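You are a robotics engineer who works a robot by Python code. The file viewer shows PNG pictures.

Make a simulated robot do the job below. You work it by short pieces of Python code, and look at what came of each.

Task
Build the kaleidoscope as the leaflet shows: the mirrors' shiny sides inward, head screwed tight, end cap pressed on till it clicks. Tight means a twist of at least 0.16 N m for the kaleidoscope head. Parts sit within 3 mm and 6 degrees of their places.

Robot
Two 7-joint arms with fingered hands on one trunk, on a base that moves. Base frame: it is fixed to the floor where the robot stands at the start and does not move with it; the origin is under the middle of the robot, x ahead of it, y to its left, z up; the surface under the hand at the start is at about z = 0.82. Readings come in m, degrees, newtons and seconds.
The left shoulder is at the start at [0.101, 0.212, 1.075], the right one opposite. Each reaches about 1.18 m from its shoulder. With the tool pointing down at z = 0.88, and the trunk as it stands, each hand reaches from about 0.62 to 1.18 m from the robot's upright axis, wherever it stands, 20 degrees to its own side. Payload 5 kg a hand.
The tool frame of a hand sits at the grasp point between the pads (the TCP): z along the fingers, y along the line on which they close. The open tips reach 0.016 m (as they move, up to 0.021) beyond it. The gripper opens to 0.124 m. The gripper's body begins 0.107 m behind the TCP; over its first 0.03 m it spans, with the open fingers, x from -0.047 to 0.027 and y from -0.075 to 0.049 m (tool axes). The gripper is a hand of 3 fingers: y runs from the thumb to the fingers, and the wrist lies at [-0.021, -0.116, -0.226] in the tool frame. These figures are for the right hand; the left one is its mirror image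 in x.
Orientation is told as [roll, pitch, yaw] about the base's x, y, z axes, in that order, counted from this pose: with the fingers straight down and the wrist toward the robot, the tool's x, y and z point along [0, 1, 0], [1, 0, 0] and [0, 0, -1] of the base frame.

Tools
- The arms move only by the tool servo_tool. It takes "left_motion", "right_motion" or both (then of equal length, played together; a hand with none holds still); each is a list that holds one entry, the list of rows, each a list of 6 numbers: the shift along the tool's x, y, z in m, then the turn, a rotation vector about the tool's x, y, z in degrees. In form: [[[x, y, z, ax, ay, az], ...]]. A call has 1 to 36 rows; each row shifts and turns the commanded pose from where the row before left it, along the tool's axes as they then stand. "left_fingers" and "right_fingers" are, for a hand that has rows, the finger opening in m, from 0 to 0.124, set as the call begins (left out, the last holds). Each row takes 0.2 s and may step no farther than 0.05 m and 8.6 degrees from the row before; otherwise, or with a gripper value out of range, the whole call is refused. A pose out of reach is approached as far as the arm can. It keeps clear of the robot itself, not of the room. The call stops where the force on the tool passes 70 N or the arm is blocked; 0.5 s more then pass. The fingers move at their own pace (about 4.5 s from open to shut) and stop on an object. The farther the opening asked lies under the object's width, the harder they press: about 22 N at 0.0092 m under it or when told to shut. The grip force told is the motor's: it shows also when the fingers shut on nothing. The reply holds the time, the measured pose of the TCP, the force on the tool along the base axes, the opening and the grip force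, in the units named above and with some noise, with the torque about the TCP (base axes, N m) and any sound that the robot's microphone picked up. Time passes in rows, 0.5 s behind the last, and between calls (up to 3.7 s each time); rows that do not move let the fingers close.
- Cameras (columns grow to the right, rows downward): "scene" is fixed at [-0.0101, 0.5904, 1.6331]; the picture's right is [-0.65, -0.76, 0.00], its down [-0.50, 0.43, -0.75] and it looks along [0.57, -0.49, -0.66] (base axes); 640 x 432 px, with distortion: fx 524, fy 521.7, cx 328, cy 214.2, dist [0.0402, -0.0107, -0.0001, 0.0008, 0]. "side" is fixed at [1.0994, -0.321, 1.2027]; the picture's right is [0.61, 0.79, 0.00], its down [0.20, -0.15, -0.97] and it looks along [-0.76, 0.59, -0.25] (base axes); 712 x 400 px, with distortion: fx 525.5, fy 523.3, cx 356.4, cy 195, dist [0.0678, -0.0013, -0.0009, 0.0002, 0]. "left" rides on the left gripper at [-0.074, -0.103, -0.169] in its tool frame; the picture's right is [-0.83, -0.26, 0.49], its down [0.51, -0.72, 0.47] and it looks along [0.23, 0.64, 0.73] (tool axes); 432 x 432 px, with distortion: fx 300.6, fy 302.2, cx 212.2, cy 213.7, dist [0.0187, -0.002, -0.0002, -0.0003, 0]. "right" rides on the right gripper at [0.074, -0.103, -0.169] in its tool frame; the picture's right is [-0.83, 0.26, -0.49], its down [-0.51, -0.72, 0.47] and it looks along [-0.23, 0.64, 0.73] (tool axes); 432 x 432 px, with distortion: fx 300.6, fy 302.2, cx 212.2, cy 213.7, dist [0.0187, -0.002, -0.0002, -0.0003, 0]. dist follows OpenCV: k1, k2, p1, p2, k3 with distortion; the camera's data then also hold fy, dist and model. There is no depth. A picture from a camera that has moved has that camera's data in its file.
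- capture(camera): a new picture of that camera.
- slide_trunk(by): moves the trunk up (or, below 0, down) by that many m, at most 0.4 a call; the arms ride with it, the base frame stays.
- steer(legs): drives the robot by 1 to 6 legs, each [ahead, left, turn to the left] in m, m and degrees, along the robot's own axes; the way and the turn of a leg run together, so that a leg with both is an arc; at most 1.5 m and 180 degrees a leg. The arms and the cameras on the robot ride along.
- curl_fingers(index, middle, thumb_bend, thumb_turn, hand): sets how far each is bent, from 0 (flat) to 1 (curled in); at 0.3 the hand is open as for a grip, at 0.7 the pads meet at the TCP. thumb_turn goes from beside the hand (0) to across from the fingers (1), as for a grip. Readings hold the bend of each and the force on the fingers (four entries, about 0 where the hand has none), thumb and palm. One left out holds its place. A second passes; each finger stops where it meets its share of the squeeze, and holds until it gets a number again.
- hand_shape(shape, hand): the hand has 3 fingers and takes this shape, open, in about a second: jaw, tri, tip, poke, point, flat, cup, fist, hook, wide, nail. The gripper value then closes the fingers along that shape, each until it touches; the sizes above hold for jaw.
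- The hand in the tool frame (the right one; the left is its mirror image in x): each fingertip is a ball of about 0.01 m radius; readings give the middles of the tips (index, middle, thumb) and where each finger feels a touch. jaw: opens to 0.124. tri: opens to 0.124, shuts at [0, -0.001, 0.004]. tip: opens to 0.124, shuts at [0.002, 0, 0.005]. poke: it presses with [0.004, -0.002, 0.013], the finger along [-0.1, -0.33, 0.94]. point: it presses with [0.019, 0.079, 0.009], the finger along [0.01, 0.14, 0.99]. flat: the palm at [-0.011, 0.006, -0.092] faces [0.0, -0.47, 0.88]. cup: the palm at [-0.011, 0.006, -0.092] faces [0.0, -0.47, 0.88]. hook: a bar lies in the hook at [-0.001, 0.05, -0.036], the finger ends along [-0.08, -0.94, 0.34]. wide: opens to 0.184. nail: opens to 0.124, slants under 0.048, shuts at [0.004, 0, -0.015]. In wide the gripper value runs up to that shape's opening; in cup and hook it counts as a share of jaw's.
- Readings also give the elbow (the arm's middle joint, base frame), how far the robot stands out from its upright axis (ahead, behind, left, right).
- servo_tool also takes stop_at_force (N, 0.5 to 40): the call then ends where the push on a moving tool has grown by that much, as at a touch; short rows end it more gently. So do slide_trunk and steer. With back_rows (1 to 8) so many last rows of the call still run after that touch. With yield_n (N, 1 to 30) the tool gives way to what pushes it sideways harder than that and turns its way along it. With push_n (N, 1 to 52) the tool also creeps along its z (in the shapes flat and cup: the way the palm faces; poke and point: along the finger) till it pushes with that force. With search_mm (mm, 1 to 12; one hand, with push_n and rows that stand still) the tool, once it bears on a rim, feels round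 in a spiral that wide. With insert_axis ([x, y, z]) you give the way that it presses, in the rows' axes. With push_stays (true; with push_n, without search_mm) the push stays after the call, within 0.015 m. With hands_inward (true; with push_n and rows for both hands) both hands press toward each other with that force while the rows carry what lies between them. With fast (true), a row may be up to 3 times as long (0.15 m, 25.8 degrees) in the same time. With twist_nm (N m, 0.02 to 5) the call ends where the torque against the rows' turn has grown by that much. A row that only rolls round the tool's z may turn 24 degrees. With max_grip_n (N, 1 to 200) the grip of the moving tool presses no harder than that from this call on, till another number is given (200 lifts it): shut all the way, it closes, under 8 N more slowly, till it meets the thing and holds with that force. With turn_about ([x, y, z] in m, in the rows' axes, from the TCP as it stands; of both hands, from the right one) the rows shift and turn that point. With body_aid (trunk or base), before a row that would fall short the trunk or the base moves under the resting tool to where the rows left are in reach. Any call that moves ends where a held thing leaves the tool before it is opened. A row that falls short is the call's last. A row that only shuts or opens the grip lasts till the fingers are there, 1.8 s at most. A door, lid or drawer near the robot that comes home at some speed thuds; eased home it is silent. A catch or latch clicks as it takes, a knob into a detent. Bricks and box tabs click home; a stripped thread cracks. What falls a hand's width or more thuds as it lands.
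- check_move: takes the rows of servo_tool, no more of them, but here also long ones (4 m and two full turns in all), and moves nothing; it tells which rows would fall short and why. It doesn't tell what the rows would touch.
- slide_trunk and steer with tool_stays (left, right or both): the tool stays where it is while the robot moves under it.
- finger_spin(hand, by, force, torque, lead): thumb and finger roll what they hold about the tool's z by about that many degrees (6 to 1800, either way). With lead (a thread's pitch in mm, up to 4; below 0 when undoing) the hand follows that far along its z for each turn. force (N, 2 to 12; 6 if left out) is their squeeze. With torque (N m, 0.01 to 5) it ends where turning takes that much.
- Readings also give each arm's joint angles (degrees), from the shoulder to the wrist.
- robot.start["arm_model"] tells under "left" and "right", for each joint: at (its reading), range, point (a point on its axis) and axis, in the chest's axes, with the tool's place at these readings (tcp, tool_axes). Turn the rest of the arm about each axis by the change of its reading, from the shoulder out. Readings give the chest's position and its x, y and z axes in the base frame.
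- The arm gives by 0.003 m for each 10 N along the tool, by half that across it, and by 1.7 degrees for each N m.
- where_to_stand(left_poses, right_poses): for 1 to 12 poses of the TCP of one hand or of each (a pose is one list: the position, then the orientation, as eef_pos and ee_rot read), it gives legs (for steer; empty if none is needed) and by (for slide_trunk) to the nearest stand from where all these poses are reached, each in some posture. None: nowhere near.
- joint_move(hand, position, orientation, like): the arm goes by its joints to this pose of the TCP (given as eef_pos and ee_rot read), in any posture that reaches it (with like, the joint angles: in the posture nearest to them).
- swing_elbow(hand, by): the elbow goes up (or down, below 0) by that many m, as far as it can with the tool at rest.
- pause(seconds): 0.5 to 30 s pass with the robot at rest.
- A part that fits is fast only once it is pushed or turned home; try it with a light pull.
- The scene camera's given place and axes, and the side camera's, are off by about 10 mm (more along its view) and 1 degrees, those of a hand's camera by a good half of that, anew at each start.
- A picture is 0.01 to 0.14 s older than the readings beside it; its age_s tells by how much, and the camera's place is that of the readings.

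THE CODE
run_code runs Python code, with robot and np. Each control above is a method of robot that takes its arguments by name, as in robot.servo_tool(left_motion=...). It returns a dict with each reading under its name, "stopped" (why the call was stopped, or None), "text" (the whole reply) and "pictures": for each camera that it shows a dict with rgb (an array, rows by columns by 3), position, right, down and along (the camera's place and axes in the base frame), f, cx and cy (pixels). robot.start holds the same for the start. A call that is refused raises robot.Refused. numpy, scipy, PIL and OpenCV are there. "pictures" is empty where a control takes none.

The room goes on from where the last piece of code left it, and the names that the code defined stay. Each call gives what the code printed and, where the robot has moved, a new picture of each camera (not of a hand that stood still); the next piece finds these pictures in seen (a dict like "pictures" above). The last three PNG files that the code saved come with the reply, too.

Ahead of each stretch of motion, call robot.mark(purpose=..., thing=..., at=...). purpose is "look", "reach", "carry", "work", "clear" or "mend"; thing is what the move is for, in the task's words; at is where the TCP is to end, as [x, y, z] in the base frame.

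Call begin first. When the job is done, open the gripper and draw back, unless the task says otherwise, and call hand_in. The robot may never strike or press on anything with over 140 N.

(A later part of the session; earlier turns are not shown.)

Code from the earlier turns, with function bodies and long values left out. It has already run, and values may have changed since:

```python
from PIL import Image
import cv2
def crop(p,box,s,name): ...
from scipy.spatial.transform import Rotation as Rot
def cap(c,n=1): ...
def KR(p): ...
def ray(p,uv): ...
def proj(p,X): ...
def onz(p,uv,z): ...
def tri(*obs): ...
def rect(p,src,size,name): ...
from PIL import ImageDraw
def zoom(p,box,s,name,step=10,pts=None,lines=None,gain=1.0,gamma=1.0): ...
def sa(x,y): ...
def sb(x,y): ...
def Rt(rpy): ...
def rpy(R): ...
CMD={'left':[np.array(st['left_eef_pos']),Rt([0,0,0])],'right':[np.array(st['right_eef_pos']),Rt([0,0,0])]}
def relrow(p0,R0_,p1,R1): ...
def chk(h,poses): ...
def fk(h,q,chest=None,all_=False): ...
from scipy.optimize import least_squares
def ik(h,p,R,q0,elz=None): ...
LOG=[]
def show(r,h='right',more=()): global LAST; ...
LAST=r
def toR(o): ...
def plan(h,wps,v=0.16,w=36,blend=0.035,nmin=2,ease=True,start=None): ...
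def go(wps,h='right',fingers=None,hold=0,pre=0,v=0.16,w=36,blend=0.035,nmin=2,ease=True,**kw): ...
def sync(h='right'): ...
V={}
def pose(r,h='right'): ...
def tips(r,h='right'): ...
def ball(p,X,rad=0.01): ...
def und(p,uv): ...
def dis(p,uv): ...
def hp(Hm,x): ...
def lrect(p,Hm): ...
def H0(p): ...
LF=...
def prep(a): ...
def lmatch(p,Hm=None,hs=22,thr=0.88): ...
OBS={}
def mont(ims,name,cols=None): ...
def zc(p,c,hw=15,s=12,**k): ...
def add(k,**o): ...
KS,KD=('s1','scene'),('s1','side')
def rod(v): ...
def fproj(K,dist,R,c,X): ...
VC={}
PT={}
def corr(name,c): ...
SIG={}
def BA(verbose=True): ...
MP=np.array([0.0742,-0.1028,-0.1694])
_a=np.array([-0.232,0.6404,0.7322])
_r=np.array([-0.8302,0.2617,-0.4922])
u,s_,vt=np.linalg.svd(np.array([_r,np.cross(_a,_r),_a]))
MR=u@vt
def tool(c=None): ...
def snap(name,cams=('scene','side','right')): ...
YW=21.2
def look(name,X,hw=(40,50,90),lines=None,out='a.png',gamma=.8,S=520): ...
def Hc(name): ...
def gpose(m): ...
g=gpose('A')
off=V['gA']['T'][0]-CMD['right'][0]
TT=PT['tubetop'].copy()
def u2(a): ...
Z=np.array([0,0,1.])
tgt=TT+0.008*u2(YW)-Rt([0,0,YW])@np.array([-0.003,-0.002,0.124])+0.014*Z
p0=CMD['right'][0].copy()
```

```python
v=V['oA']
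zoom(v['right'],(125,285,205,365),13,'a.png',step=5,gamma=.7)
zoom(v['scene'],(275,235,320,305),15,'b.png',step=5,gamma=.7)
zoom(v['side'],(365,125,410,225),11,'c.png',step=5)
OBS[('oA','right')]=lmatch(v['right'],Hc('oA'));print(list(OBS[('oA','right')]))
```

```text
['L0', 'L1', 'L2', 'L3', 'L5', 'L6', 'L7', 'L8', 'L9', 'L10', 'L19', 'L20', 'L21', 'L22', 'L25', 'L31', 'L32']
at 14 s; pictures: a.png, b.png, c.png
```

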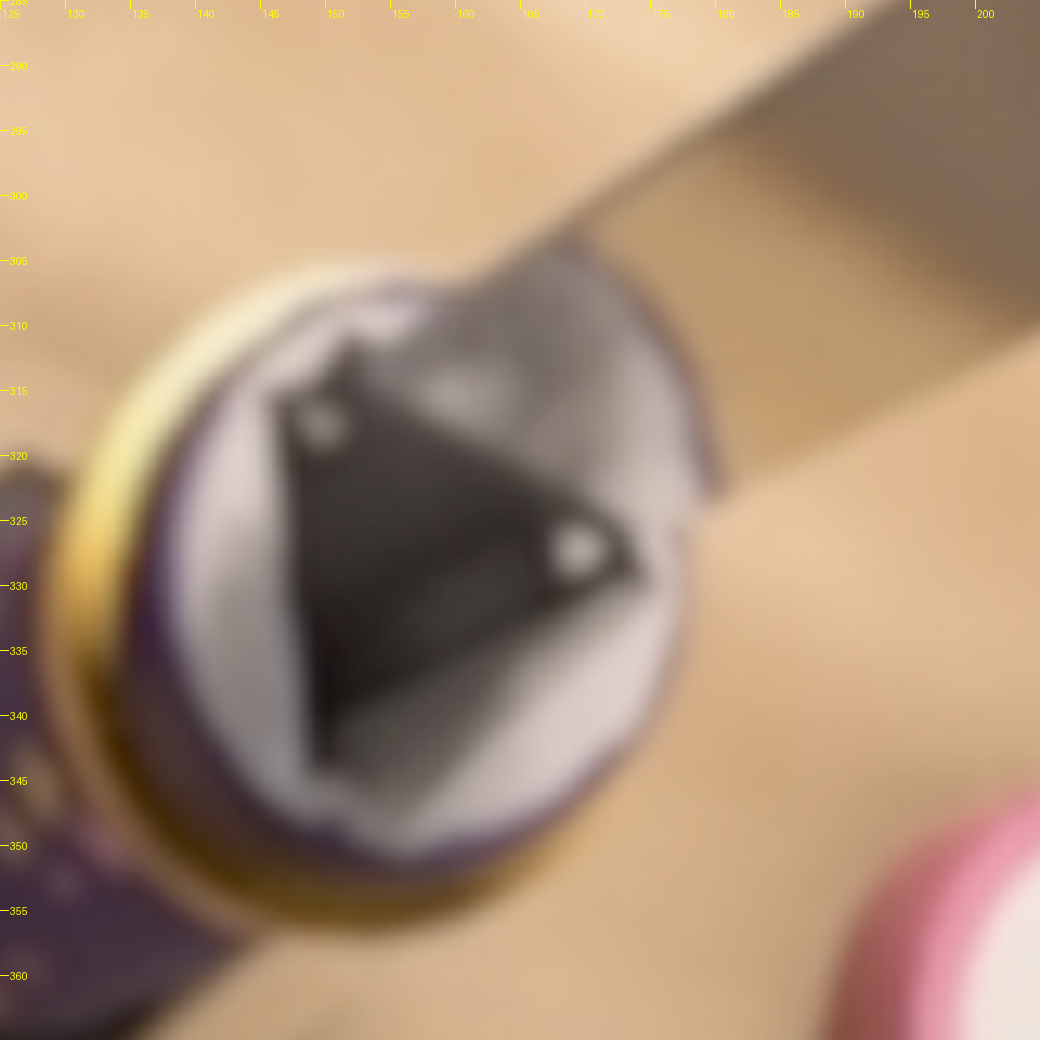

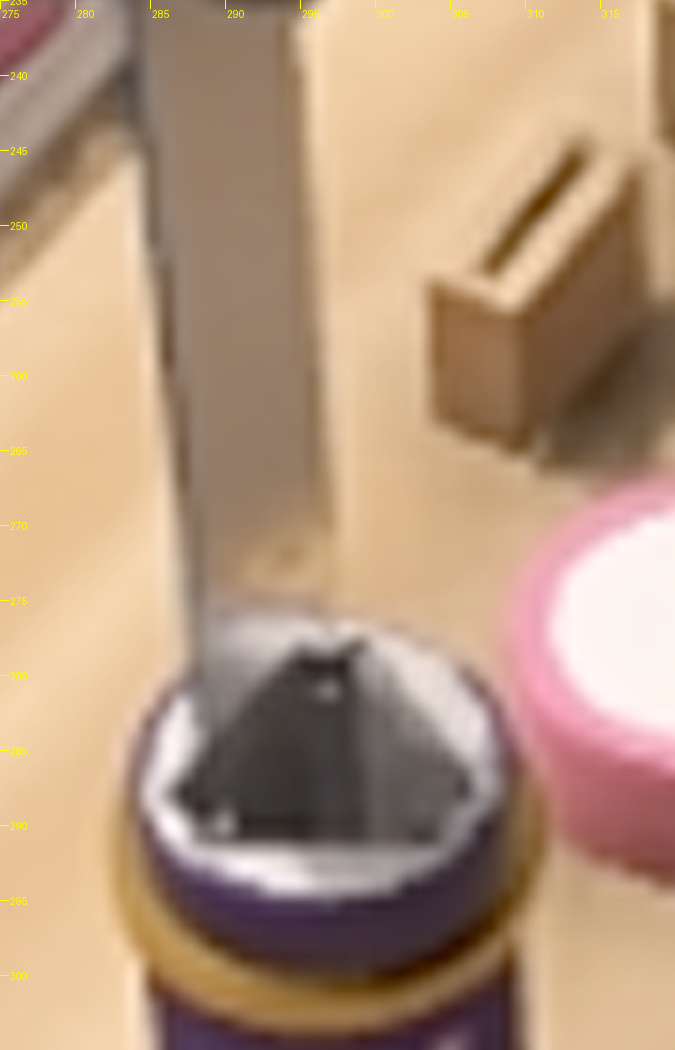

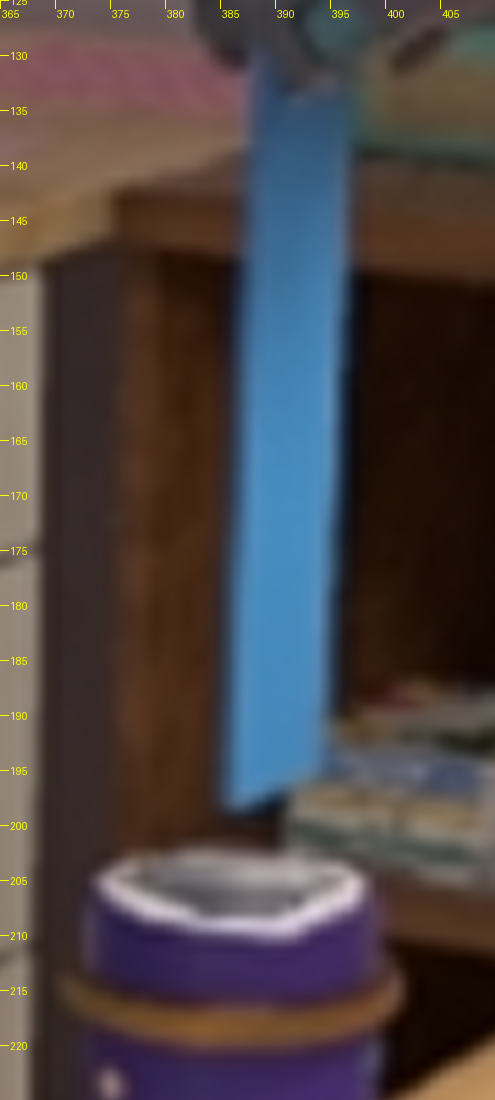

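```python
from scipy.ndimage import map_coordinates, gaussian_filter1d
def edges(p,uv,nr,sr=2.0,wv=None,sign=0):
    ts=np.arange(-sr-1,sr+1.01,.1);xy=uv[:,None,:]+ts[None,:,None]*nr[:,None,:]
    pr=np.stack([map_coordinates(p['flt'][...,c],[xy[...,1],xy[...,0]],order=3,mode='nearest') for c in range(3)],-1)
    g=gaussian_filter1d(pr,4,axis=1,order=1)*10
    g=np.linalg.norm(g,axis=2) if wv is None else (g@np.array(wv,float))*(sign or 1)
    g[:,np.abs(ts)>sr]=0;k=g.argmax(1);m=g.max(1);m[np.abs(ts[k])>sr-.15]=0
    return uv+ts[k][:,None]*nr,m
def circ(c,r,a0=0,a1=360,n=48):
    t=np.radians(np.linspace(a0,a1,n));return np.array(c)+r*np.c_[np.cos(t),np.sin(t),0*t]
def nrm(uv):
    t=np.gradient(uv,axis=0);t/=np.linalg.norm(t,axis=1)[:,None];return np.c_[-t[:,1],t[:,0]]
def fitm(model,x0,srs=(2.5,1.5,1.2),thr=8,prior=None):
    # model(x)-> list of (pic, pts3d, colour weights or None)
    x=np.array(x0,float)
    for sr in srs:
        D=[]
        for p,X,wv in model(x):
            uv=proj(p,X);n=nrm(uv);e,m=edges(p,uv,n,sr,wv);D.append((e,n,m>thr))
        def f(y):
            o=[(((proj(p,X)-e)*n).sum(1))[ok] for (p,X,wv),(e,n,ok) in zip(model(y),D)]
            if prior is not None:o.append((y-np.array(x0))/np.array(prior)*.3)
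            return np.concatenate(o)
        s=least_squares(f,x,loss='cauchy',f_scale=.35,x_scale=.001,diff_step=None);x=s.x
    return x,round(float(np.median(np.abs(s.fun))),2),len(s.fun)
def fitc(p,c,r,wv=None,a=(0,360),**k):
    x,e,n=fitm(lambda x:[(p,circ([x[0],x[1],c[2]],x[2],*a),wv)],[c[0],c[1],r],**k);return np.array([x[0],x[1],c[2]]),round(x[2],4),e,n
BA(False)
for k in [KS,KD,('hA','right'),('gA','right'),('oA','right')]:
    p=corr(*k) if k!=KD else corr('oA','side');o=fitc(p,PT['captop'],0.0205,wv=[0,-1,0],srs=(3,2,1.2));print('cap',k,o);add(k,captop=tuple(proj(p,o[0])[0]))
for k in [KS,KD,('oA','right')]:
    p=corr(*k);o=fitc(p,PT['tubetop'],0.0195,wv=[0,-1,0],a=(0,360) if k[1]!='right' else (75,320));print('tube',k,o);add(k,tubetop=tuple(proj(p,o[0])[0]))
SIG.update(captop=.15,tubetop=.15)
BA()
def top(p,c,hw=0.028,S=700,lines=None,gamma=.7):
    g=(np.arange(S)-S/2)/S*2*hw;a,b=np.meshgrid(g,g);ex,ey=-u2(YW+90),-u2(YW)
    X=np.array(c)+a.reshape(-1,1)*ex+b.reshape(-1,1)*ey;K,R=KR(p)
    m=fproj(K,p['dist'],R,p['position'],X).reshape(S,S,2).astype(np.float32)
    im=Image.fromarray((255*(cv2.remap(p['rgb'],m[...,0],m[...,1],cv2.INTER_CUBIC)/255)**gamma).astype(np.uint8));d=ImageDraw.Draw(im)
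    for l in lines or []:d.line([(S/2+(q-c)@ex/hw*S/2,S/2+(q-c)@ey/hw*S/2) for q in l],fill=(255,0,0))
    d.ellipse([S/2-2,S/2-2,S/2+2,S/2+2],fill=(0,255,0));return im
TT=PT['tubetop'].copy()
mont([top(corr('s1','scene'),TT,.025),top(corr('oA','right'),TT,.025)],'a.png')
```

```text
scene [11.8967 -2.5899 -5.7934] [0.0001 0.8531 0.4981] sd [3.  2.3 1.9]
side [ 1.6854  6.254  -1.4584] [-0.0296 -0.7492  0.0656] sd [2.  3.3 2.3]
right [-6.1819  1.384  -2.9383] [ 0.2564  0.2576 -0.4691] sd [0.7 0.7 0.9]
left [0.5239 2.7268 7.4742] [ 0.6252 -0.4643 -0.3132] sd [1.5 1.5 1.7]
('s1', 'scene') rms 0.10 
('hA', 'right') rms 0.08 [ 0.   0.   0.1  0.1 -0.1 -0.5]
('s0', 'right') rms 0.12 [ 0.   0.  -0.   0.1  0.   0. ]
('s0', 'left') rms 0.07 [ 0.1 -0.1 -0.  -0.3 -0.3 -0. ]
('s1', 'left') rms 0.06 [-0.1  0.1  0.1  0.4  0.2 -0. ]
('s1', 'side') rms 0.31 
('gA', 'right') rms 0.09 [-0.1 -0.1 -0.  -0.3  0.2  0.3]
('oA', 'right') rms 0.07 [ 0.   0.  -0.   0.1 -0.1  0. ]
tips [array([ 0. , -0.3]), array([ 0.3, -0.3]), array([-0.5, -0.6]), array([-0. , -0.2]), array([0. , 0.4]), array([-0. , -0.3]), array([-0.8,  0.4])]
cap ('s1', 'scene') (array([0.5339, 0.1394, 0.8566]), np.float64(0.0207), 0.1, 48)
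cap ('s1', 'side') (array([0.5343, 0.1396, 0.8566]), np.float64(0.0203), 0.11, 34)
cap ('hA', 'right') (array([0.5347, 0.1391, 0.8566]), np.float64(0.0209), 0.09, 48)
cap ('gA', 'right') (array([0.5346, 0.1392, 0.8566]), np.float64(0.0209), 0.09, 48)
cap ('oA', 'right') (array([0.5339, 0.1396, 0.8566]), np.float64(0.021), 0.01, 48)
tube ('s1', 'scene') (array([0.4731, 0.2444, 0.9583]), np.float64(0.0199), 0.2, 44)
tube ('s1', 'side') (array([0.4724, 0.2449, 0.9583]), np.float64(0.0204), 0.28, 46)
tube ('oA', 'right') (array([0.4736, 0.2441, 0.9583]), np.float64(0.0202), 0.18, 47)
scene [11.8841 -3.6142 -5.9949] [0.0541 0.8556 0.5061] sd [2.3 1.9 1.7]
side [ 1.4474  3.535  -2.5035] [ 0.205  -0.7612  0.1364] sd [1.6 2.6 1.9]
right [-5.9558  1.5039 -3.4964] [ 0.2094  0.3136 -0.4548] sd [0.6 0.7 0.8]
left [0.4539 2.5911 6.6657] [ 0.6716 -0.4329 -0.3113] sd [1.4 1.4 1.6]
A_near [0.5978 0.1243 0.9621] [0.7 0.4 0.6] [0.2, 0.1, 0.1]
A_far [0.6073 0.0995 0.962 ] [0.6 0.5 0.6] [0.2, 0.1, 0.0]
B_near [0.6201 0.0641 0.9618] [0.9 0.8 0.6] [0.4, 0.3]
B_far [0.6308 0.0391 0.962 ] [0.9 0.7 0.6] [0.1, 0.1]
C_near [0.6444 0.0026 0.962 ] [0.9 0.8 0.6] [0.1, 0.1]
C_far [ 0.6543 -0.0218  0.9622] [0.6 0.5 0.6] [0.3, 0.0, 0.1, 0.2]
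tubetop [0.4737 0.244  0.9579] [0.7 0.5 0.8] [0.1, 0.1, 0.0]
captop [0.5345 0.1392 0.8558] [0.7 0.4 0.8] [0.1, 0.0, 0.2, 0.0, 0.1]
celltop [0.5495 0.3457 0.8493] [1.1 0.8 1.1] [0.1, 0.0]
headtop [0.4341 0.3634 0.8757] [1.1 0.8 1.3] [0.2, 0.3]
LTR [0.8774 0.0792 1.085 ] [1.  0.7 0.9] [0.1, 0.2, 0.1]
LTL [0.727  0.4711 1.0848] [1.2 0.8 0.9] [0.2, 0.1, 0.1]
BNR [ 0.5245 -0.1645  0.8326] [1.1 1.  1. ] [0.2, 0.1]
BFR [ 0.7572 -0.0746  0.8327] [1.  0.9 1.1] [0.4, 0.2]
('s1', 'scene') rms 0.10 
('hA', 'right') rms 0.07 [ 0.   0.   0.   0.2  0.1 -0.7]
('s0', 'right') rms 0.13 [ 0.1  0.1  0.   0.1 -0.1  0.1]
('s0', 'left') rms 0.07 [ 0.1 -0.1 -0.  -0.3 -0.3 -0.1]
('s1', 'left') rms 0.05 [-0.1  0.1  0.1  0.4  0.2  0. ]
('s1', 'side') rms 0.10 
('gA', 'right') rms 0.09 [-0.2 -0.1 -0.  -0.3  0.4  0.2]
('oA', 'right') rms 0.08 [ 0.1  0.1 -0.   0.  -0.3  0.3]
tips [array([ 0.1, -0.2]), array([ 0.3, -0.3]), array([-0.4, -0.6]), array([-0. , -0.2]), array([0.1, 0.2]), array([ 0. , -0.2]), array([-0.8,  0.4])]
at 14 s; pictures: a.png
```

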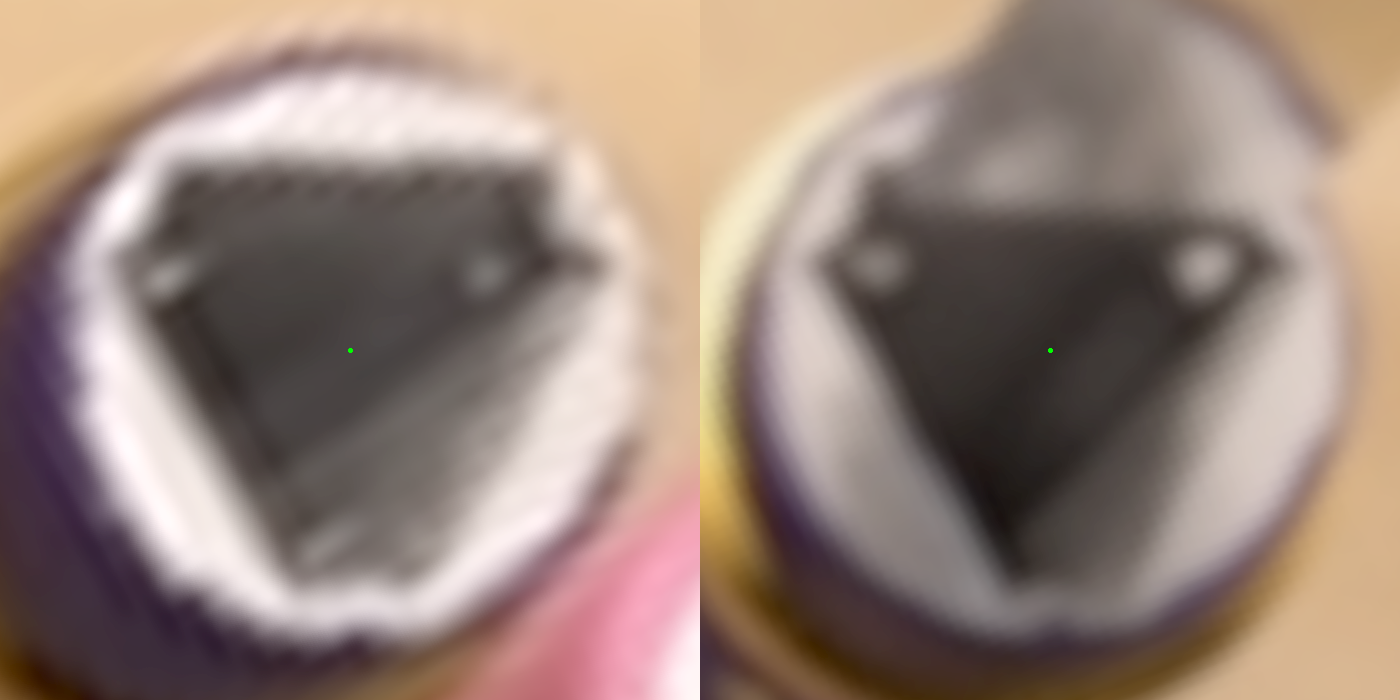

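```python
def seg(a,b,n=14): return np.array(a)+np.outer(np.linspace(0,1,n),np.array(b)-np.array(a))
ps,pr_,pd=corr('s1','scene'),corr('oA','right'),corr('s1','side')
def walls(x):
    c=np.array([x[0],x[1],TT[2]]);o=[]
    for p,ks in ((ps,(0,1,2)),(pr_,(1,))):
        for k in ks:
            a=np.degrees(x[2])+120*k;o.append((p,seg(c+x[3]*u2(a)-.011*u2(a+90),c+x[3]*u2(a)+.011*u2(a+90),20),None))
    return o
x,e,n=fitm(walls,[TT[0],TT[1],np.radians(YW),.0135],srs=(1.2,1));print((x[:2]-TT[:2])*1000,np.degrees(x[2]),x[3],e,n)
def hexm(x):
    c=np.array(x[:3]);o=[]
    for p,ks in ((ps,(1,2,3)),(pd,(0,5))):
        for k in ks:
            a=np.degrees(x[3])+60*k;o.append((p,seg(c+x[4]*u2(a)-(.012 if k!=5 else .003)*u2(a+90),c+x[4]*u2(a)+.012*u2(a+90),20),None))
    return o
x,e,n=fitm(hexm,[TT[0],TT[1],0.85,np.radians(YW),.027]);print(x[:3],np.degrees(x[3]),x[4],e,n)
MW,MT=0.026,0.002
def mframe(x,yaw): return Rt([0,0,yaw])@rod(x[3:6])
def mirror_model(name,yaw,use,rng=(.006,.085)):
    pics={c:corr(name,c) for c in use}
    def model(x):
        R=mframe(x,yaw);b=np.array(x[:3]);o=[];w=x[6]
        for c,es in use.items():
            p=pics[c];cl=R.T@(p['position']-b)
            cs=[np.array([sx*w/2,sy*MT/2,0]) for sx in(-1,1) for sy in(-1,1)]
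            ang=[np.cross(-cl,k-cl)[2] for k in cs];sil=sorted([cs[int(np.argmin(ang))],cs[int(np.argmax(ang))]],key=lambda k:k[0])
            hi=rng[1] if c!='right' else .07
            for ch,k in zip('-+',sil):
                if ch in es:o.append((p,seg(b+R@(k-[0,0,rng[0]]),b+R@(k-[0,0,hi]),30),None))
            if 'b' in es:
                sy=np.sign(cl[1])*MT/2;o.append((p,seg(b+R@[-.008,sy,0],b+R@[.008,sy,0],8),None))
        return o
    return model
def mout(x,yaw,L=0.125):
    R=mframe(x,yaw);return np.array([x[:3]+R@np.array(k) for k in [(-x[6]/2,0,-L),(-x[6]/2,0,0),(x[6]/2,0,0),(x[6]/2,0,-L),(-x[6]/2,0,-L)]])
def mfit(name,yaw,use,b0=(-0.003,-0.003,0.123),rot0=(0,0,0),rng=(.006,.085),srs=(3,2,1.2,1),zsd=.01):
    p,R=V[name]['T'];x0=np.r_[p+R@np.array(b0),rot0,MW]
    x,e,n=fitm(mirror_model(name,yaw,use,rng),x0,srs=srs,thr=6,prior=[.01,.01,zsd,.1,.1,.1,.001])
    Rm=mframe(x,yaw);print('fit',e,n,'w',x[6],'bottom',x[:3],'rot',np.degrees(x[3:6]),'\n in tool',R.T@(x[:3]-p),Rot.from_matrix(R.T@Rm).as_rotvec(degrees=True),'\n rel tube (tool axes) mm',Rt([0,0,yaw]).T@(x[:3]-TT)*1000)
    return x,R.T@(x[:3]-p),R.T@Rm
x,bt,Rm=mfit('oA',YW,{'scene':'+-','side':'+-b','right':'+-b'})
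look('oA',TT+0.05*Z,hw=(35,50,50),lines=[mout(x,YW)])
```

```text
[ 0.9399 -0.5008] 20.290971897787493 0.01306791967230845 0.14 68
[0.4741 0.2437 0.8468] 21.44700899052819 0.02676452248050956 0.02 100
fit 0.1 201 w 0.02622278838655079 bottom [0.4784 0.2475 0.9735] rot [1.9277 1.2779 3.0894] 
 in tool [-0.0017 -0.0056  0.1232] [1.8671 1.3257 3.1553] 
 rel tube (tool axes) mm [  1.5873   5.669  -15.6455]
at 14 s; pictures: a.png
```

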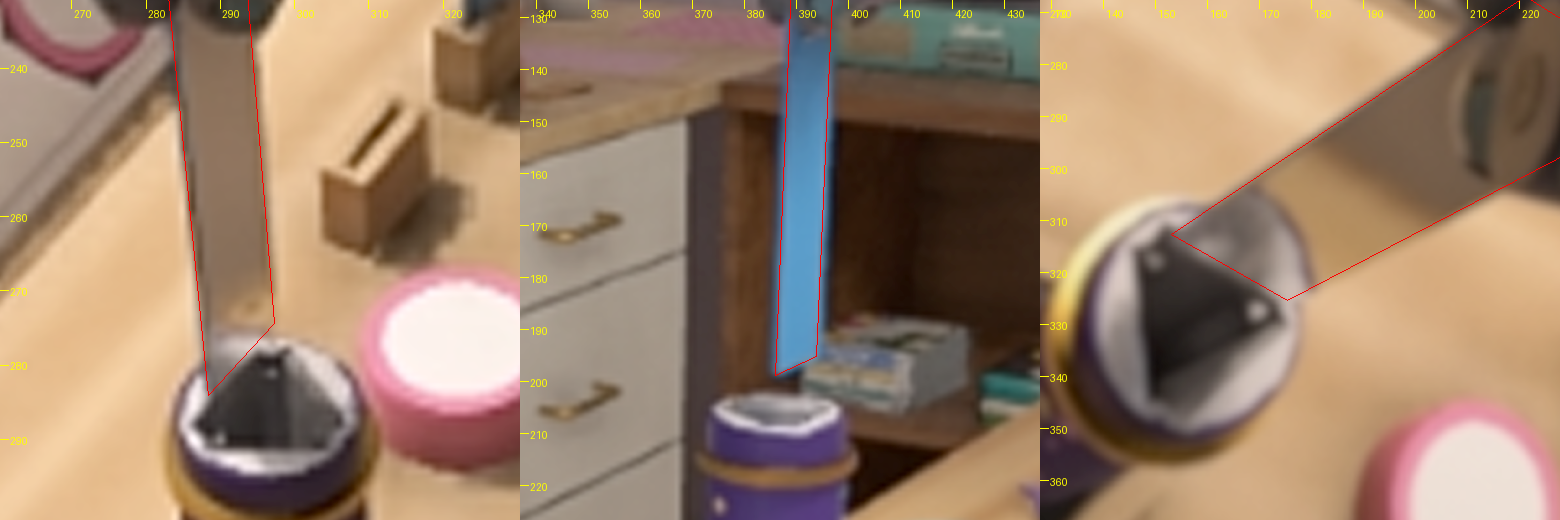

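```python
TT=np.array([0.4740,0.2438,0.958]);YW=21.3
def mtarget(slot,yaw,bt,Rm,dz,rad=0.0103):
    R=Rt([0,0,yaw])@Rm.T;return TT+rad*u2(slot)+dz*Z-R@bt,R
def offs():
    p,R=tool();return p-CMD['right'][0]
p,R=mtarget(YW,YW,bt,Rm,0.003);off=offs()
r=go([(p-off,R)],v=0.03)
snap('oA2');x,bt2,Rm2=mfit('oA2',YW,{'scene':'+-','side':'+-b','right':'+-b'},b0=bt)
look('oA2',TT+0.01*Z,hw=(22,22,32),lines=[mout(x,YW)]);look('oA2',TT+0.01*Z,hw=(22,22,32),out='b.png')
```

```text
t 15.4 stopped: None
   right_eef_pos [0.4825, 0.2505, 1.0838]
   right_ee_rot [-1.2, -1.7, 24.3]
   right_contact_force [-0.4, -0.7, 0.7]
   right_ft_torque [-0.04, 0.02, 0.0]
   right_finger_gap 0.0
   right_grasp_force 15.1
   right_shape jaw
   right_bend [0.71, 0.71, 0.69, 1.0]
   right_finger forces [8.1, 5.4, 0.0, 0.1, 13.5, 0.1]
   right_fingertips [[0.0084, 0.0068, 0.0041], [-0.0161, 0.0059, 0.0044], [0.0005, -0.0117, 0.0033]]
   right_touch [[0.0084, -0.0004, 0.0039], [-0.0158, -0.0014, 0.005], [0.001, -0.0026, 0.0026]]
   right_joint angles [120.8, 5.6, -85.6, 122.6, 57.6, -94.2, 90.4]
   right_elbow [0.5496, -0.2249, 1.2894]
   right joints allow a turn about the tool's z of [90.0, -250.0]
   trunk travel left (down, up) [-0.444, 0.12]
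   robot x, y, heading [0.0015, -0.0041, 0.3]
   chest position [0.0521, -0.0, 1.2579]
   rows 5 cmd [0.482  0.2513 1.0839] [-1.377  -1.8295 24.4777] err mm [ 0.5216 -0.8341 -0.0847]
tool [0.4818 0.2518 1.0824] [-1.3465 -1.7171 24.3221] err mm [-0.1764  0.432  -1.4386]
fit 0.11 196 w 0.026842821505659364 bottom [0.4828 0.2461 0.9556] rot [1.2632 0.2878 0.1943] 
 in tool [-0.0026 -0.0052  0.1268] [3.0097 1.6187 3.1859] 
 rel tube (tool axes) mm [-1.0162  9.0647  2.3773]
at 15 s; pictures: scene, right, side, a.png, b.png
```

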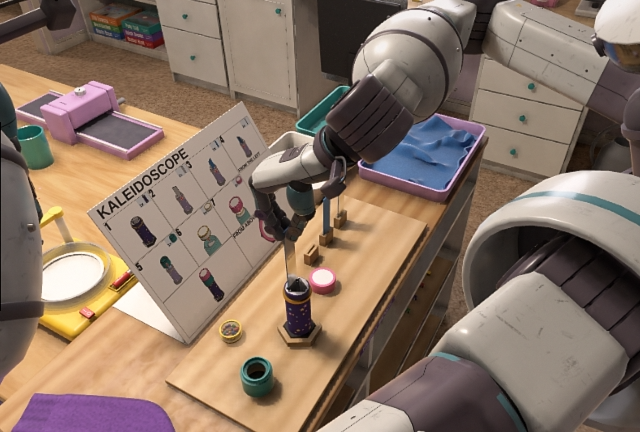

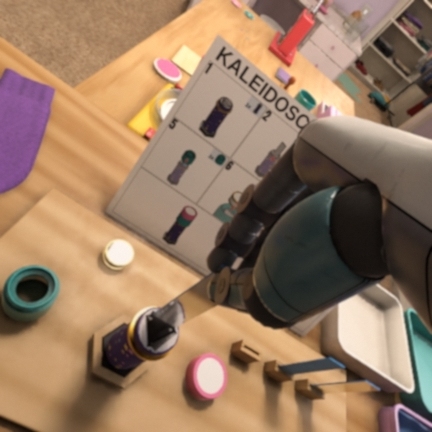

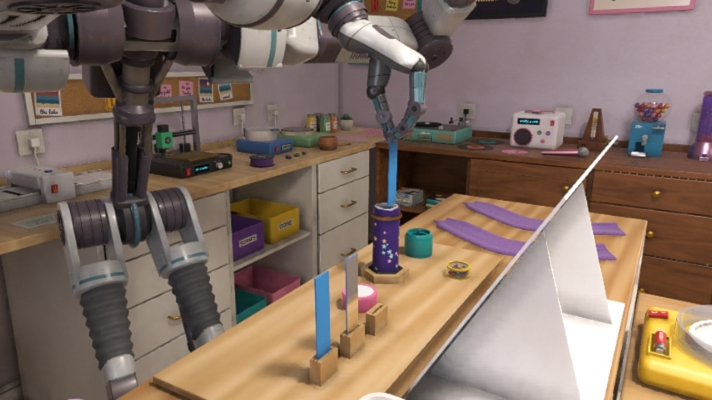

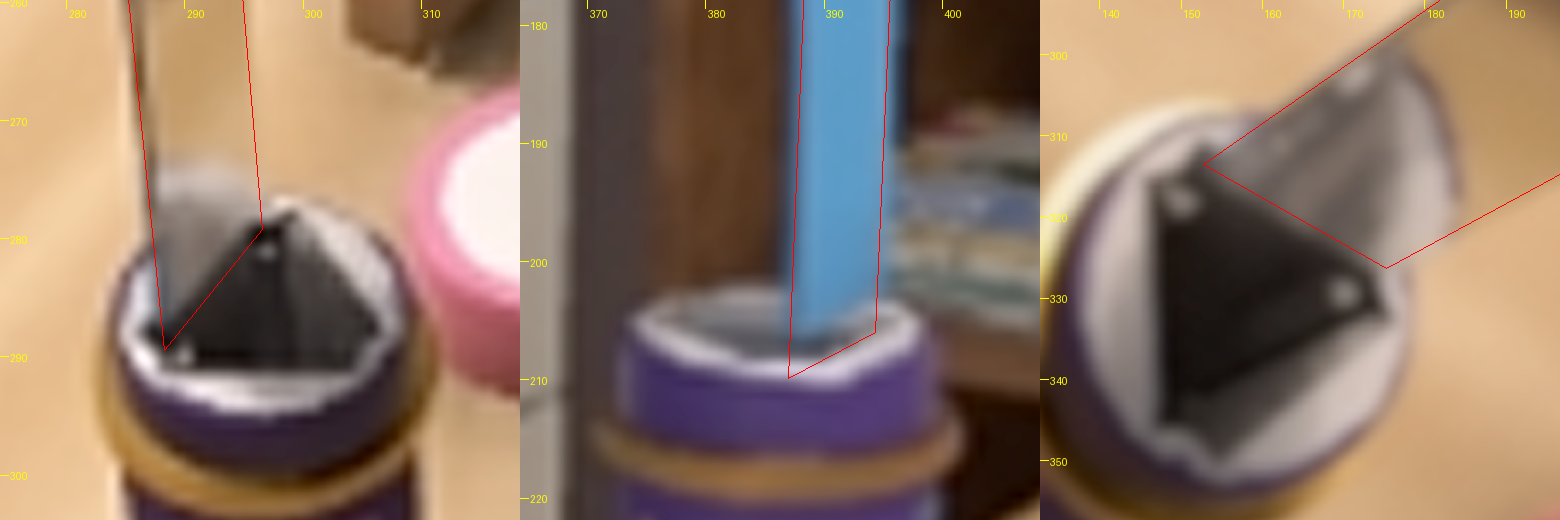

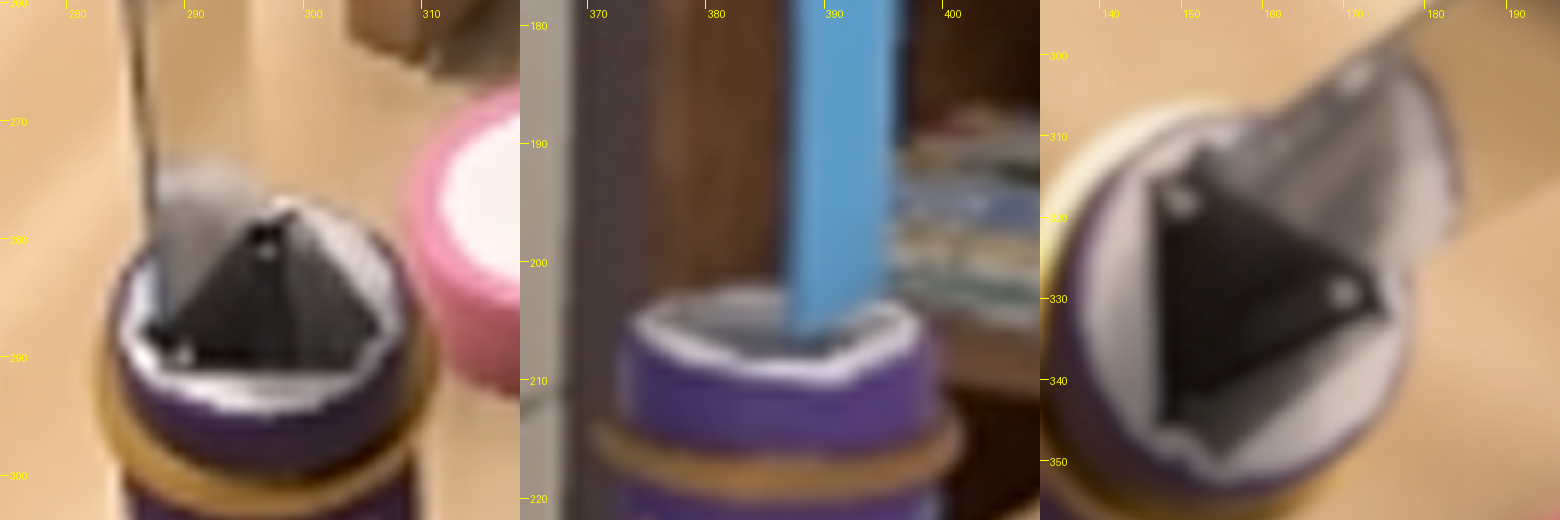

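```python
def rel(name,slot,bt):
    p,R=V[name]['T'];o=Rt([0,0,slot]).T@(p+R@bt-TT)*1000;print('by tool pose: lateral, radial, depth',o);return o
rel('oA2',YW,bt)
x,bt2,Rm2=mfit('oA2',YW,{'scene':'+-','side':'+-b','right':'+-b'},b0=bt,srs=(1,1),zsd=.0005)
look('oA2',TT+0.01*Z,hw=(22,22,32),lines=[mout(x,YW)])
p=corr('oA2','right');print(fitc(p,TT,0.0202,wv=[0,-1,0],a=(75,320),srs=(1.2,1)))
p=corr('oA','right');print(fitc(p,TT,0.0202,wv=[0,-1,0],a=(75,320),srs=(1.2,1)))
```

```text
by tool pose: lateral, radial, depth [-0.08    8.525  -1.2559]
fit 0.12 185 w 0.027227441097339312 bottom [0.4845 0.2457 0.9601] rot [-0.0297 -0.7129 -0.8227] 
 in tool [-0.0038 -0.0037  0.1224] [1.7315 0.5999 2.1683] 
 rel tube (tool axes) mm [-2.0984 10.4926 -2.1043]
(array([0.4714, 0.2443, 0.958 ]), np.float64(0.02), 0.19, 32)
(array([0.4737, 0.244 , 0.958 ]), np.float64(0.0202), 0.18, 46)
at 15 s; pictures: a.png
```

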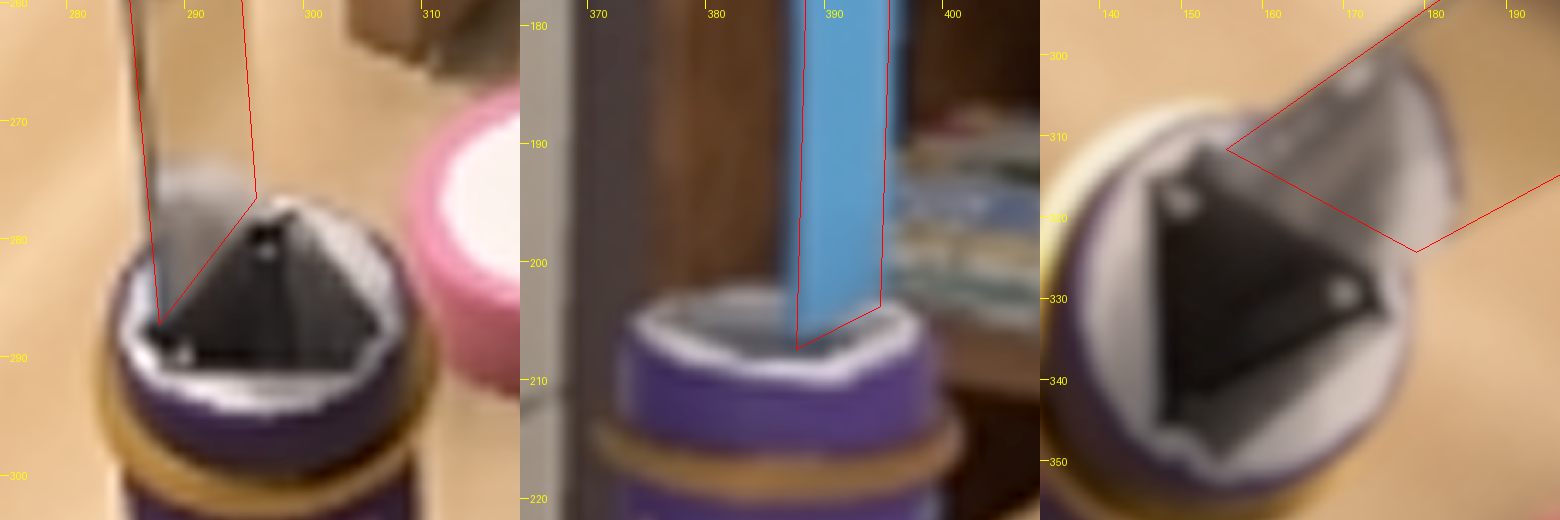

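```python
def locate(name,circles=(),leaf=True,verbose=True):
    k=(name,'right');VC[k]=np.zeros(6)
    try:o=lmatch(V[name]['right'],Hc(name)) if leaf else {}
    except Exception as e:o={}
    o={n:u for n,u in o.items() if n in PT}
    p=corr(*k);o={n:u for n,u in o.items() if np.linalg.norm(proj(p,PT[n])[0]-u)<3.5}
    X=np.array([PT[n] for n in o]);U=np.array(list(o.values()));d=np.zeros(6)
    for sr in (0,2,1.2,1):
        VC[k]=d;p=corr(*k);D=[]
        if sr:
            for Xc,wv in circles:
                uv=proj(p,Xc);n=nrm(uv);e,m=edges(p,uv,n,sr,wv);D.append((Xc,e,n,m>8))
        def f(y):
            VC[k]=y;p=corr(*k);e=[y/np.array([.0008]*3+[.0015]*3)]
            if len(o):e.append(((proj(p,X)-U)/.2).ravel())
            e+=[(((proj(p,Xc)-ee)*n).sum(1))[ok]/.5 for Xc,ee,n,ok in D];return np.concatenate(e)
        s=least_squares(f,d,loss='soft_l1',f_scale=2,x_scale=.001);d=s.x
    VC[k]=d;c=dict(V[name]['right']);K,R=KR(c);c['position']=c['position']+R.T@d[:3];c['right'],c['down'],c['along']=rod(d[3:])@R
    V[name]['T']=tool(c);print('located',len(o),'pts d',(d*1000).round(1),'res',np.median(np.abs(s.fun[6:])).round(2) if len(s.fun)>6 else None,'tool',V[name]['T'][0],rpy(V[name]['T'][1]))
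    return o
CAPC=(circ(PT['captop'],0.021),[0,-1,0])
def TUBC(a0,a1):return (circ(PT['tubetop'],0.0202,a0,a1),[0,-1,0])
for n in ('oA','oA2'):locate(n,[CAPC,TUBC(75,320)])
for n in ('hA','gA','cA'):locate(n,[CAPC])
print([l['right_eef_pos'] for l in LOG])
rel('oA2',YW,bt)
x,bt2,Rm2=mfit('oA2',YW,{'scene':'+-','side':'+-b','right':'+-b'},b0=bt,srs=(1,1),zsd=.0005)
look('oA2',TT+0.01*Z,hw=(22,22,32),lines=[mout(x,YW)])
```

```text
located 17 pts d [ 0.2  0.3 -0.1 -0.4 -0.   0.6] res 0.23 tool [0.4831 0.2509 1.0967] [-0.0609  0.0468 21.303 ]
located 13 pts d [ 1.7 -1.  -0.5 -2.5 -1.  -0.2] res 0.2 tool [0.4832 0.2517 1.0845] [-1.3435 -1.8634 24.3602]
located 22 pts d [ 0.1  0.  -0.   0.3  0.2 -1. ] res 0.14 tool [0.5913 0.1136 1.0159] [-0.044  -0.0389 20.8263]
located 15 pts d [-0.2 -0.3 -0.1  0.1  0.2  0.4] res 0.2 tool [0.6011 0.1172 0.9585] [ 0.0588  0.0995 21.3605]
located 15 pts d [-0.2 -0.8  0.3 -0.4  0.8 -0.7] res 0.19 tool [0.6023 0.1153 0.9564] [-0.0185  0.0304 21.3731]
[[0.591, 0.1129, 1.0149], [0.6014, 0.1162, 0.9589], [0.6015, 0.1132, 0.9566], [0.481, 0.2501, 1.0978], [0.4825, 0.2505, 1.0838]]
by tool pose: lateral, radial, depth [-0.6646 10.1475 -3.2579]
fit 0.1 188 w 0.026528132741879335 bottom [0.4839 0.2462 0.9614] rot [-0.0932 -0.7304  0.0356] 
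 in tool [-0.0024 -0.0056  0.123 ] [1.8253 0.56   3.0624] 
 rel tube (tool axes) mm [-1.3663 10.1249 -3.4218]
at 15 s; pictures: a.png
```

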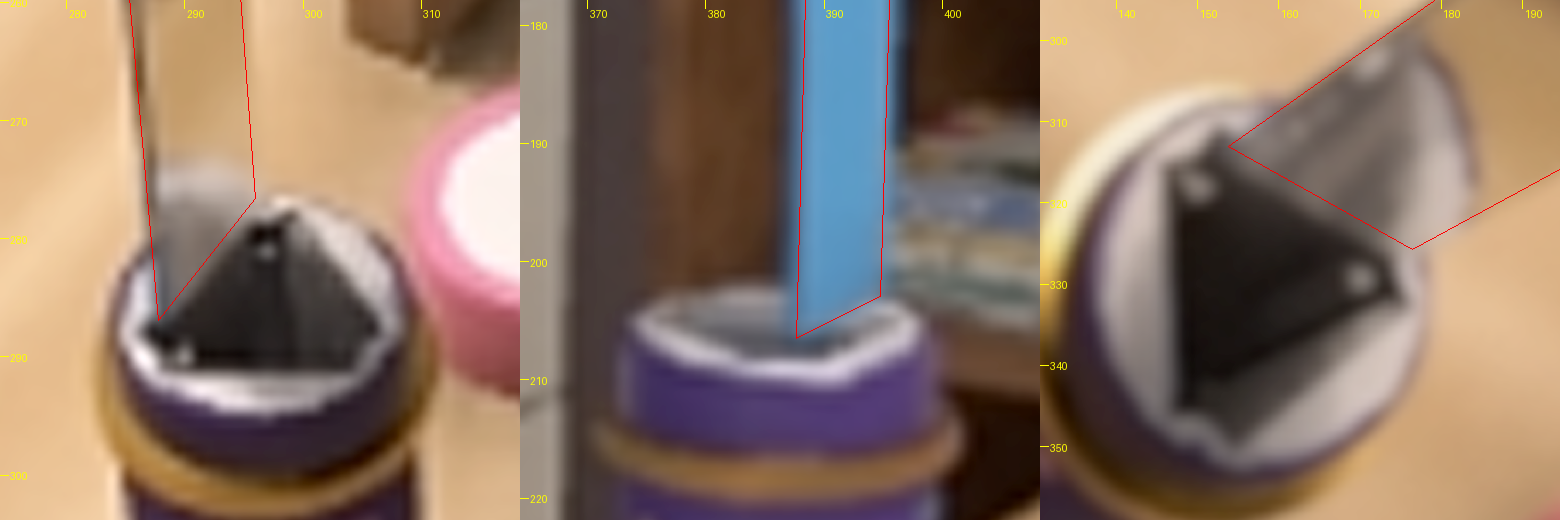

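```python
p,R=CMD['right'];Ry=Rt([0,0,YW])
b=p+R@bt+0.0008*Ry[:,0];R2=rod(Ry[:,1]*np.radians(0.4))@R;p2=b-R2@bt
robot.mark(purpose='carry',thing='first mirror',at=[float(p2[0]),float(p2[1]),0.976])
r=go([(p2-0.002*Z,R2),(np.r_[p2[:2],0.976],R2)],v=0.024,blend=.002,stop_at_force=3.0)
snap('iA');look('iA',TT+0.01*Z,hw=(30,30,60))
```

```text
t 20.8 stopped: None
   right_eef_pos [0.4823, 0.251, 0.9761]
   right_ee_rot [-1.2, -1.7, 24.3]
   right_contact_force [0.0, -0.4, 0.3]
   right_ft_torque [0.03, 0.04, 0.0]
   right_finger_gap 0.0
   right_grasp_force 15.2
   right_shape jaw
   right_bend [0.71, 0.71, 0.69, 1.0]
   right_finger forces [7.5, 6.1, 0.1, 0.0, 13.3, 0.0]
   right_fingertips [[0.0085, 0.0069, 0.0039], [-0.015, 0.0061, 0.005], [0.0006, -0.0101, 0.0027]]
   right_touch [[0.0079, -0.0002, 0.0046], [-0.0137, -0.0023, 0.0036], [-0.0017, -0.0016, 0.0027]]
   right_joint angles [113.8, 5.5, -95.1, 122.7, 46.4, -90.5, 93.7]
   right_elbow [0.5457, -0.2212, 1.2258]
   right joints allow a turn about the tool's z of [80.0, -250.0]
   trunk travel left (down, up) [-0.444, 0.12]
   robot x, y, heading [0.0015, -0.0041, 0.3]
   chest position [0.052, -0.0, 1.258]
   rows 25 cmd [0.482  0.2513 0.976 ] [-0.9774 -1.8516 24.4648] err mm [ 0.2997 -0.2781  0.1   ]
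tool [0.4824 0.2521 0.9753] [-1.2301 -1.8491 24.4246] err mm [ 0.358   0.7903 -0.6636]
at 21 s; pictures: scene, right, side, a.png
```

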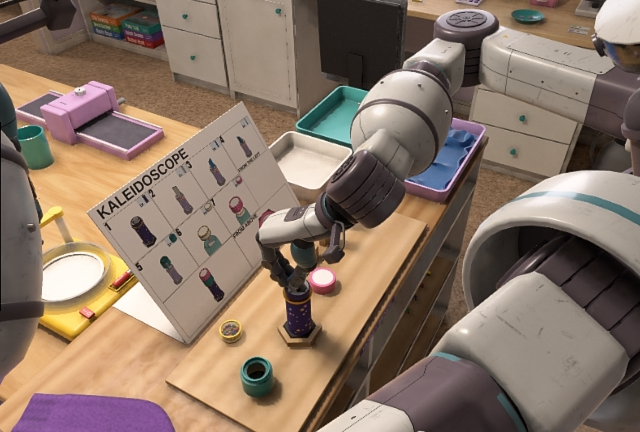

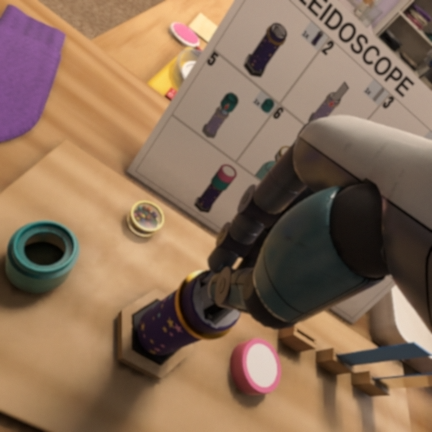

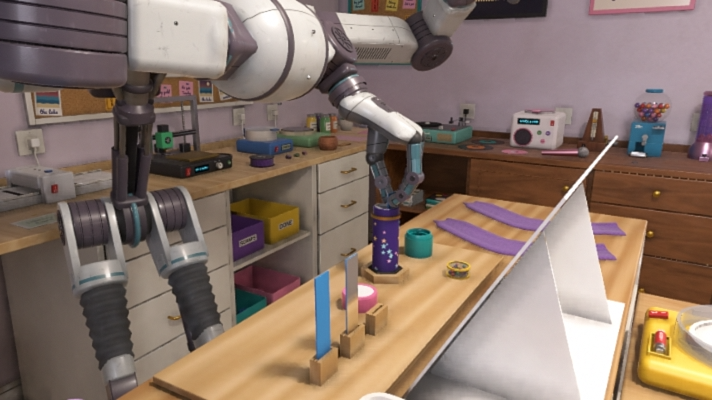

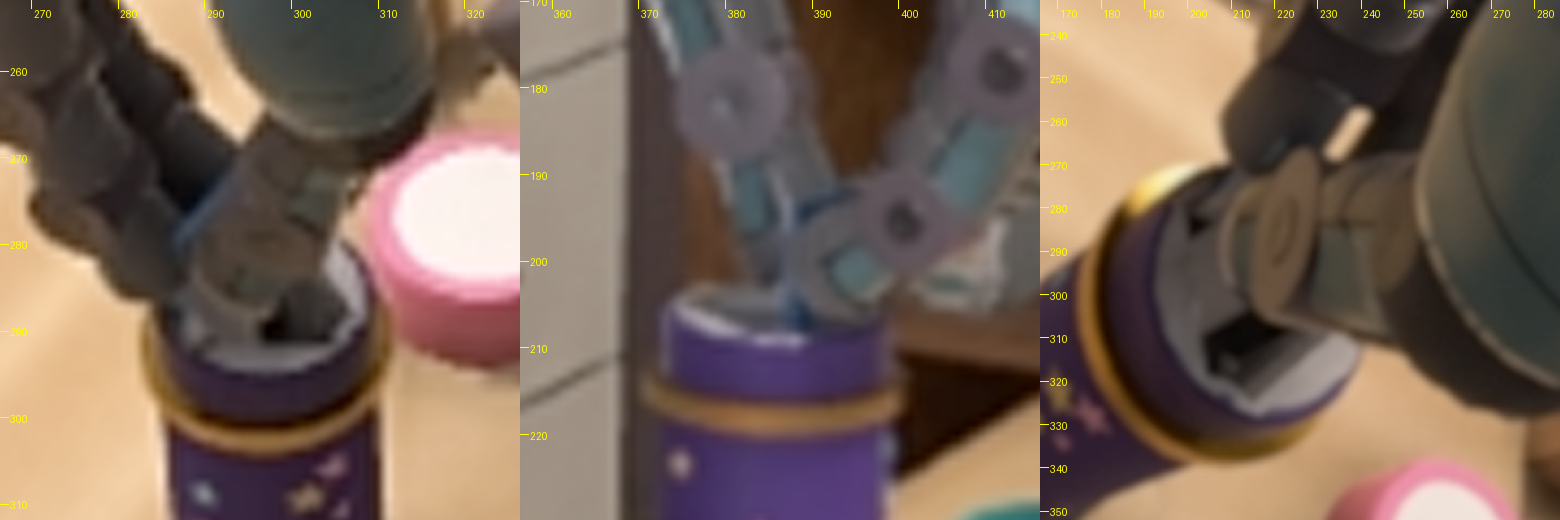

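```python
for m in 'BC':
    c=(PT[m+'_near']+PT[m+'_far'])/2
    for nme in ('cA','oA','oA2'):
        p=corr(nme,'right');print(m,nme,proj(p,[PT[m+'_near'],PT[m+'_far']]).round(1).tolist())
robot.mark(purpose='clear',thing='first mirror',at=(CMD['right'][0]+0.035*Z).tolist())
r=go([(CMD['right'][0]+0.035*Z,YW)],fingers=0.022,pre=3,v=0.08)
def gpose(m):
    c=(PT[m+'_near']+PT[m+'_far'])/2;return c-Rt([0,0,YW])@np.array([-0.0035,-0.0018,-0.0055])
OFFM=np.array([0,0.0013,0.0005])
g=gpose('B')-OFFM
robot.mark(purpose='reach',thing='second mirror',at=g.tolist())
r=go([(g+0.06*Z,YW),(g,YW)],v=0.13,blend=.025)
snap('gB');locate('gB',[CAPC]);print(gpose('B'))
look('gB',g,hw=(25,35,60),lines=[np.array([PT['B_near'],PT['B_far']])])
mont([zc(V['gB']['scene'],(296,282),22,16),zc(V['gB']['side'],(386,205),22,16)],'b.png')
```

```text
B cA [[295.2, 306.7], [323.7, 321.6]]
B oA [[325.4, 345.1], [340.7, 352.7]]
B oA2 [[328.9, 357.8], [344.5, 366.8]]
C cA [[362.0, 343.9], [386.5, 357.1]]
C oA [[361.9, 364.6], [375.8, 371.8]]
C oA2 [[366.0, 380.6], [380.1, 389.1]]
t 23.8 stopped: None
   right_eef_pos [0.4804, 0.2509, 1.011]
   right_ee_rot [0.0, 0.1, 21.4]
   right_contact_force [0.9, 0.1, 0.0]
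   right_ft_torque [0.02, 0.01, 0.03]
   right_finger_gap 0.0235
   right_grasp_force 0.0
   right_shape jaw
   right_bend [0.63, 0.63, 0.63, 1.0]
   right_finger forces [0.0, 0.0, 0.0, 0.0, 0.0, 0.0]
   right_fingertips [[0.0099, 0.0205, 0.0043], [-0.0145, 0.0194, 0.0048], [0.0001, -0.0218, 0.0027]]
   right_joint angles [115.4, 5.4, -91.1, 122.4, 51.8, -92.9, 94.8]
   right_elbow [0.5487, -0.2202, 1.2413]
   right joints allow a turn about the tool's z of [80.0, -250.0]
   trunk travel left (down, up) [-0.444, 0.12]
   robot x, y, heading [0.0015, -0.0041, 0.3]
   chest position [0.052, -0.0, 1.258]
   rows 8 cmd [0.482  0.2513 1.011 ] [ 0.   0.  21.3] err mm [-1.6003 -0.3781  0.    ]
t 27.0 stopped: None
   right_eef_pos [0.6237, 0.0542, 0.9545]
   right_ee_rot [-0.1, 0.1, 21.4]
   right_contact_force [-0.2, -0.2, 0.2]
   right_ft_torque [0.02, 0.0, 0.0]
   right_finger_gap 0.0235
   right_grasp_force 0.1
   right_shape jaw
   right_bend [0.63, 0.63, 0.63, 1.0]
   right_finger forces [0.0, 0.1, 0.0, 0.1, 0.0, 0.0]
   right_fingertips [[0.0099, 0.0205, 0.0043], [-0.0145, 0.0194, 0.0048], [0.0001, -0.0218, 0.0027]]
   right_joint angles [111.9, 33.7, -94.6, 123.1, 47.6, -74.0, 74.7]
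   right_elbow [0.4842, -0.4498, 1.2146]
   right joints allow a turn about the tool's z of [100.0, -230.0]
   trunk travel left (down, up) [-0.444, 0.12]
   robot x, y, heading [0.0015, -0.0041, 0.3]
   chest position [0.0518, -0.0, 1.2583]
   rows 14 cmd [0.6259 0.0542 0.9559] [ 0.   0.  21.3] err mm [-2.1639  0.0072 -1.4006]
tool [0.6235 0.0556 0.9543] [-0.0332 -0.0186 21.3846] err mm [-2.399   1.428  -1.6242]
located 18 pts d [ 0.6 -0.6 -1.2 -0.1  0.   0.3] res 0.28 tool [0.6232 0.0557 0.9558] [-0.0413 -0.0167 21.3992]
[0.6259 0.0555 0.9564]
at 27 s; pictures: scene, right, side, a.png, b.png
```

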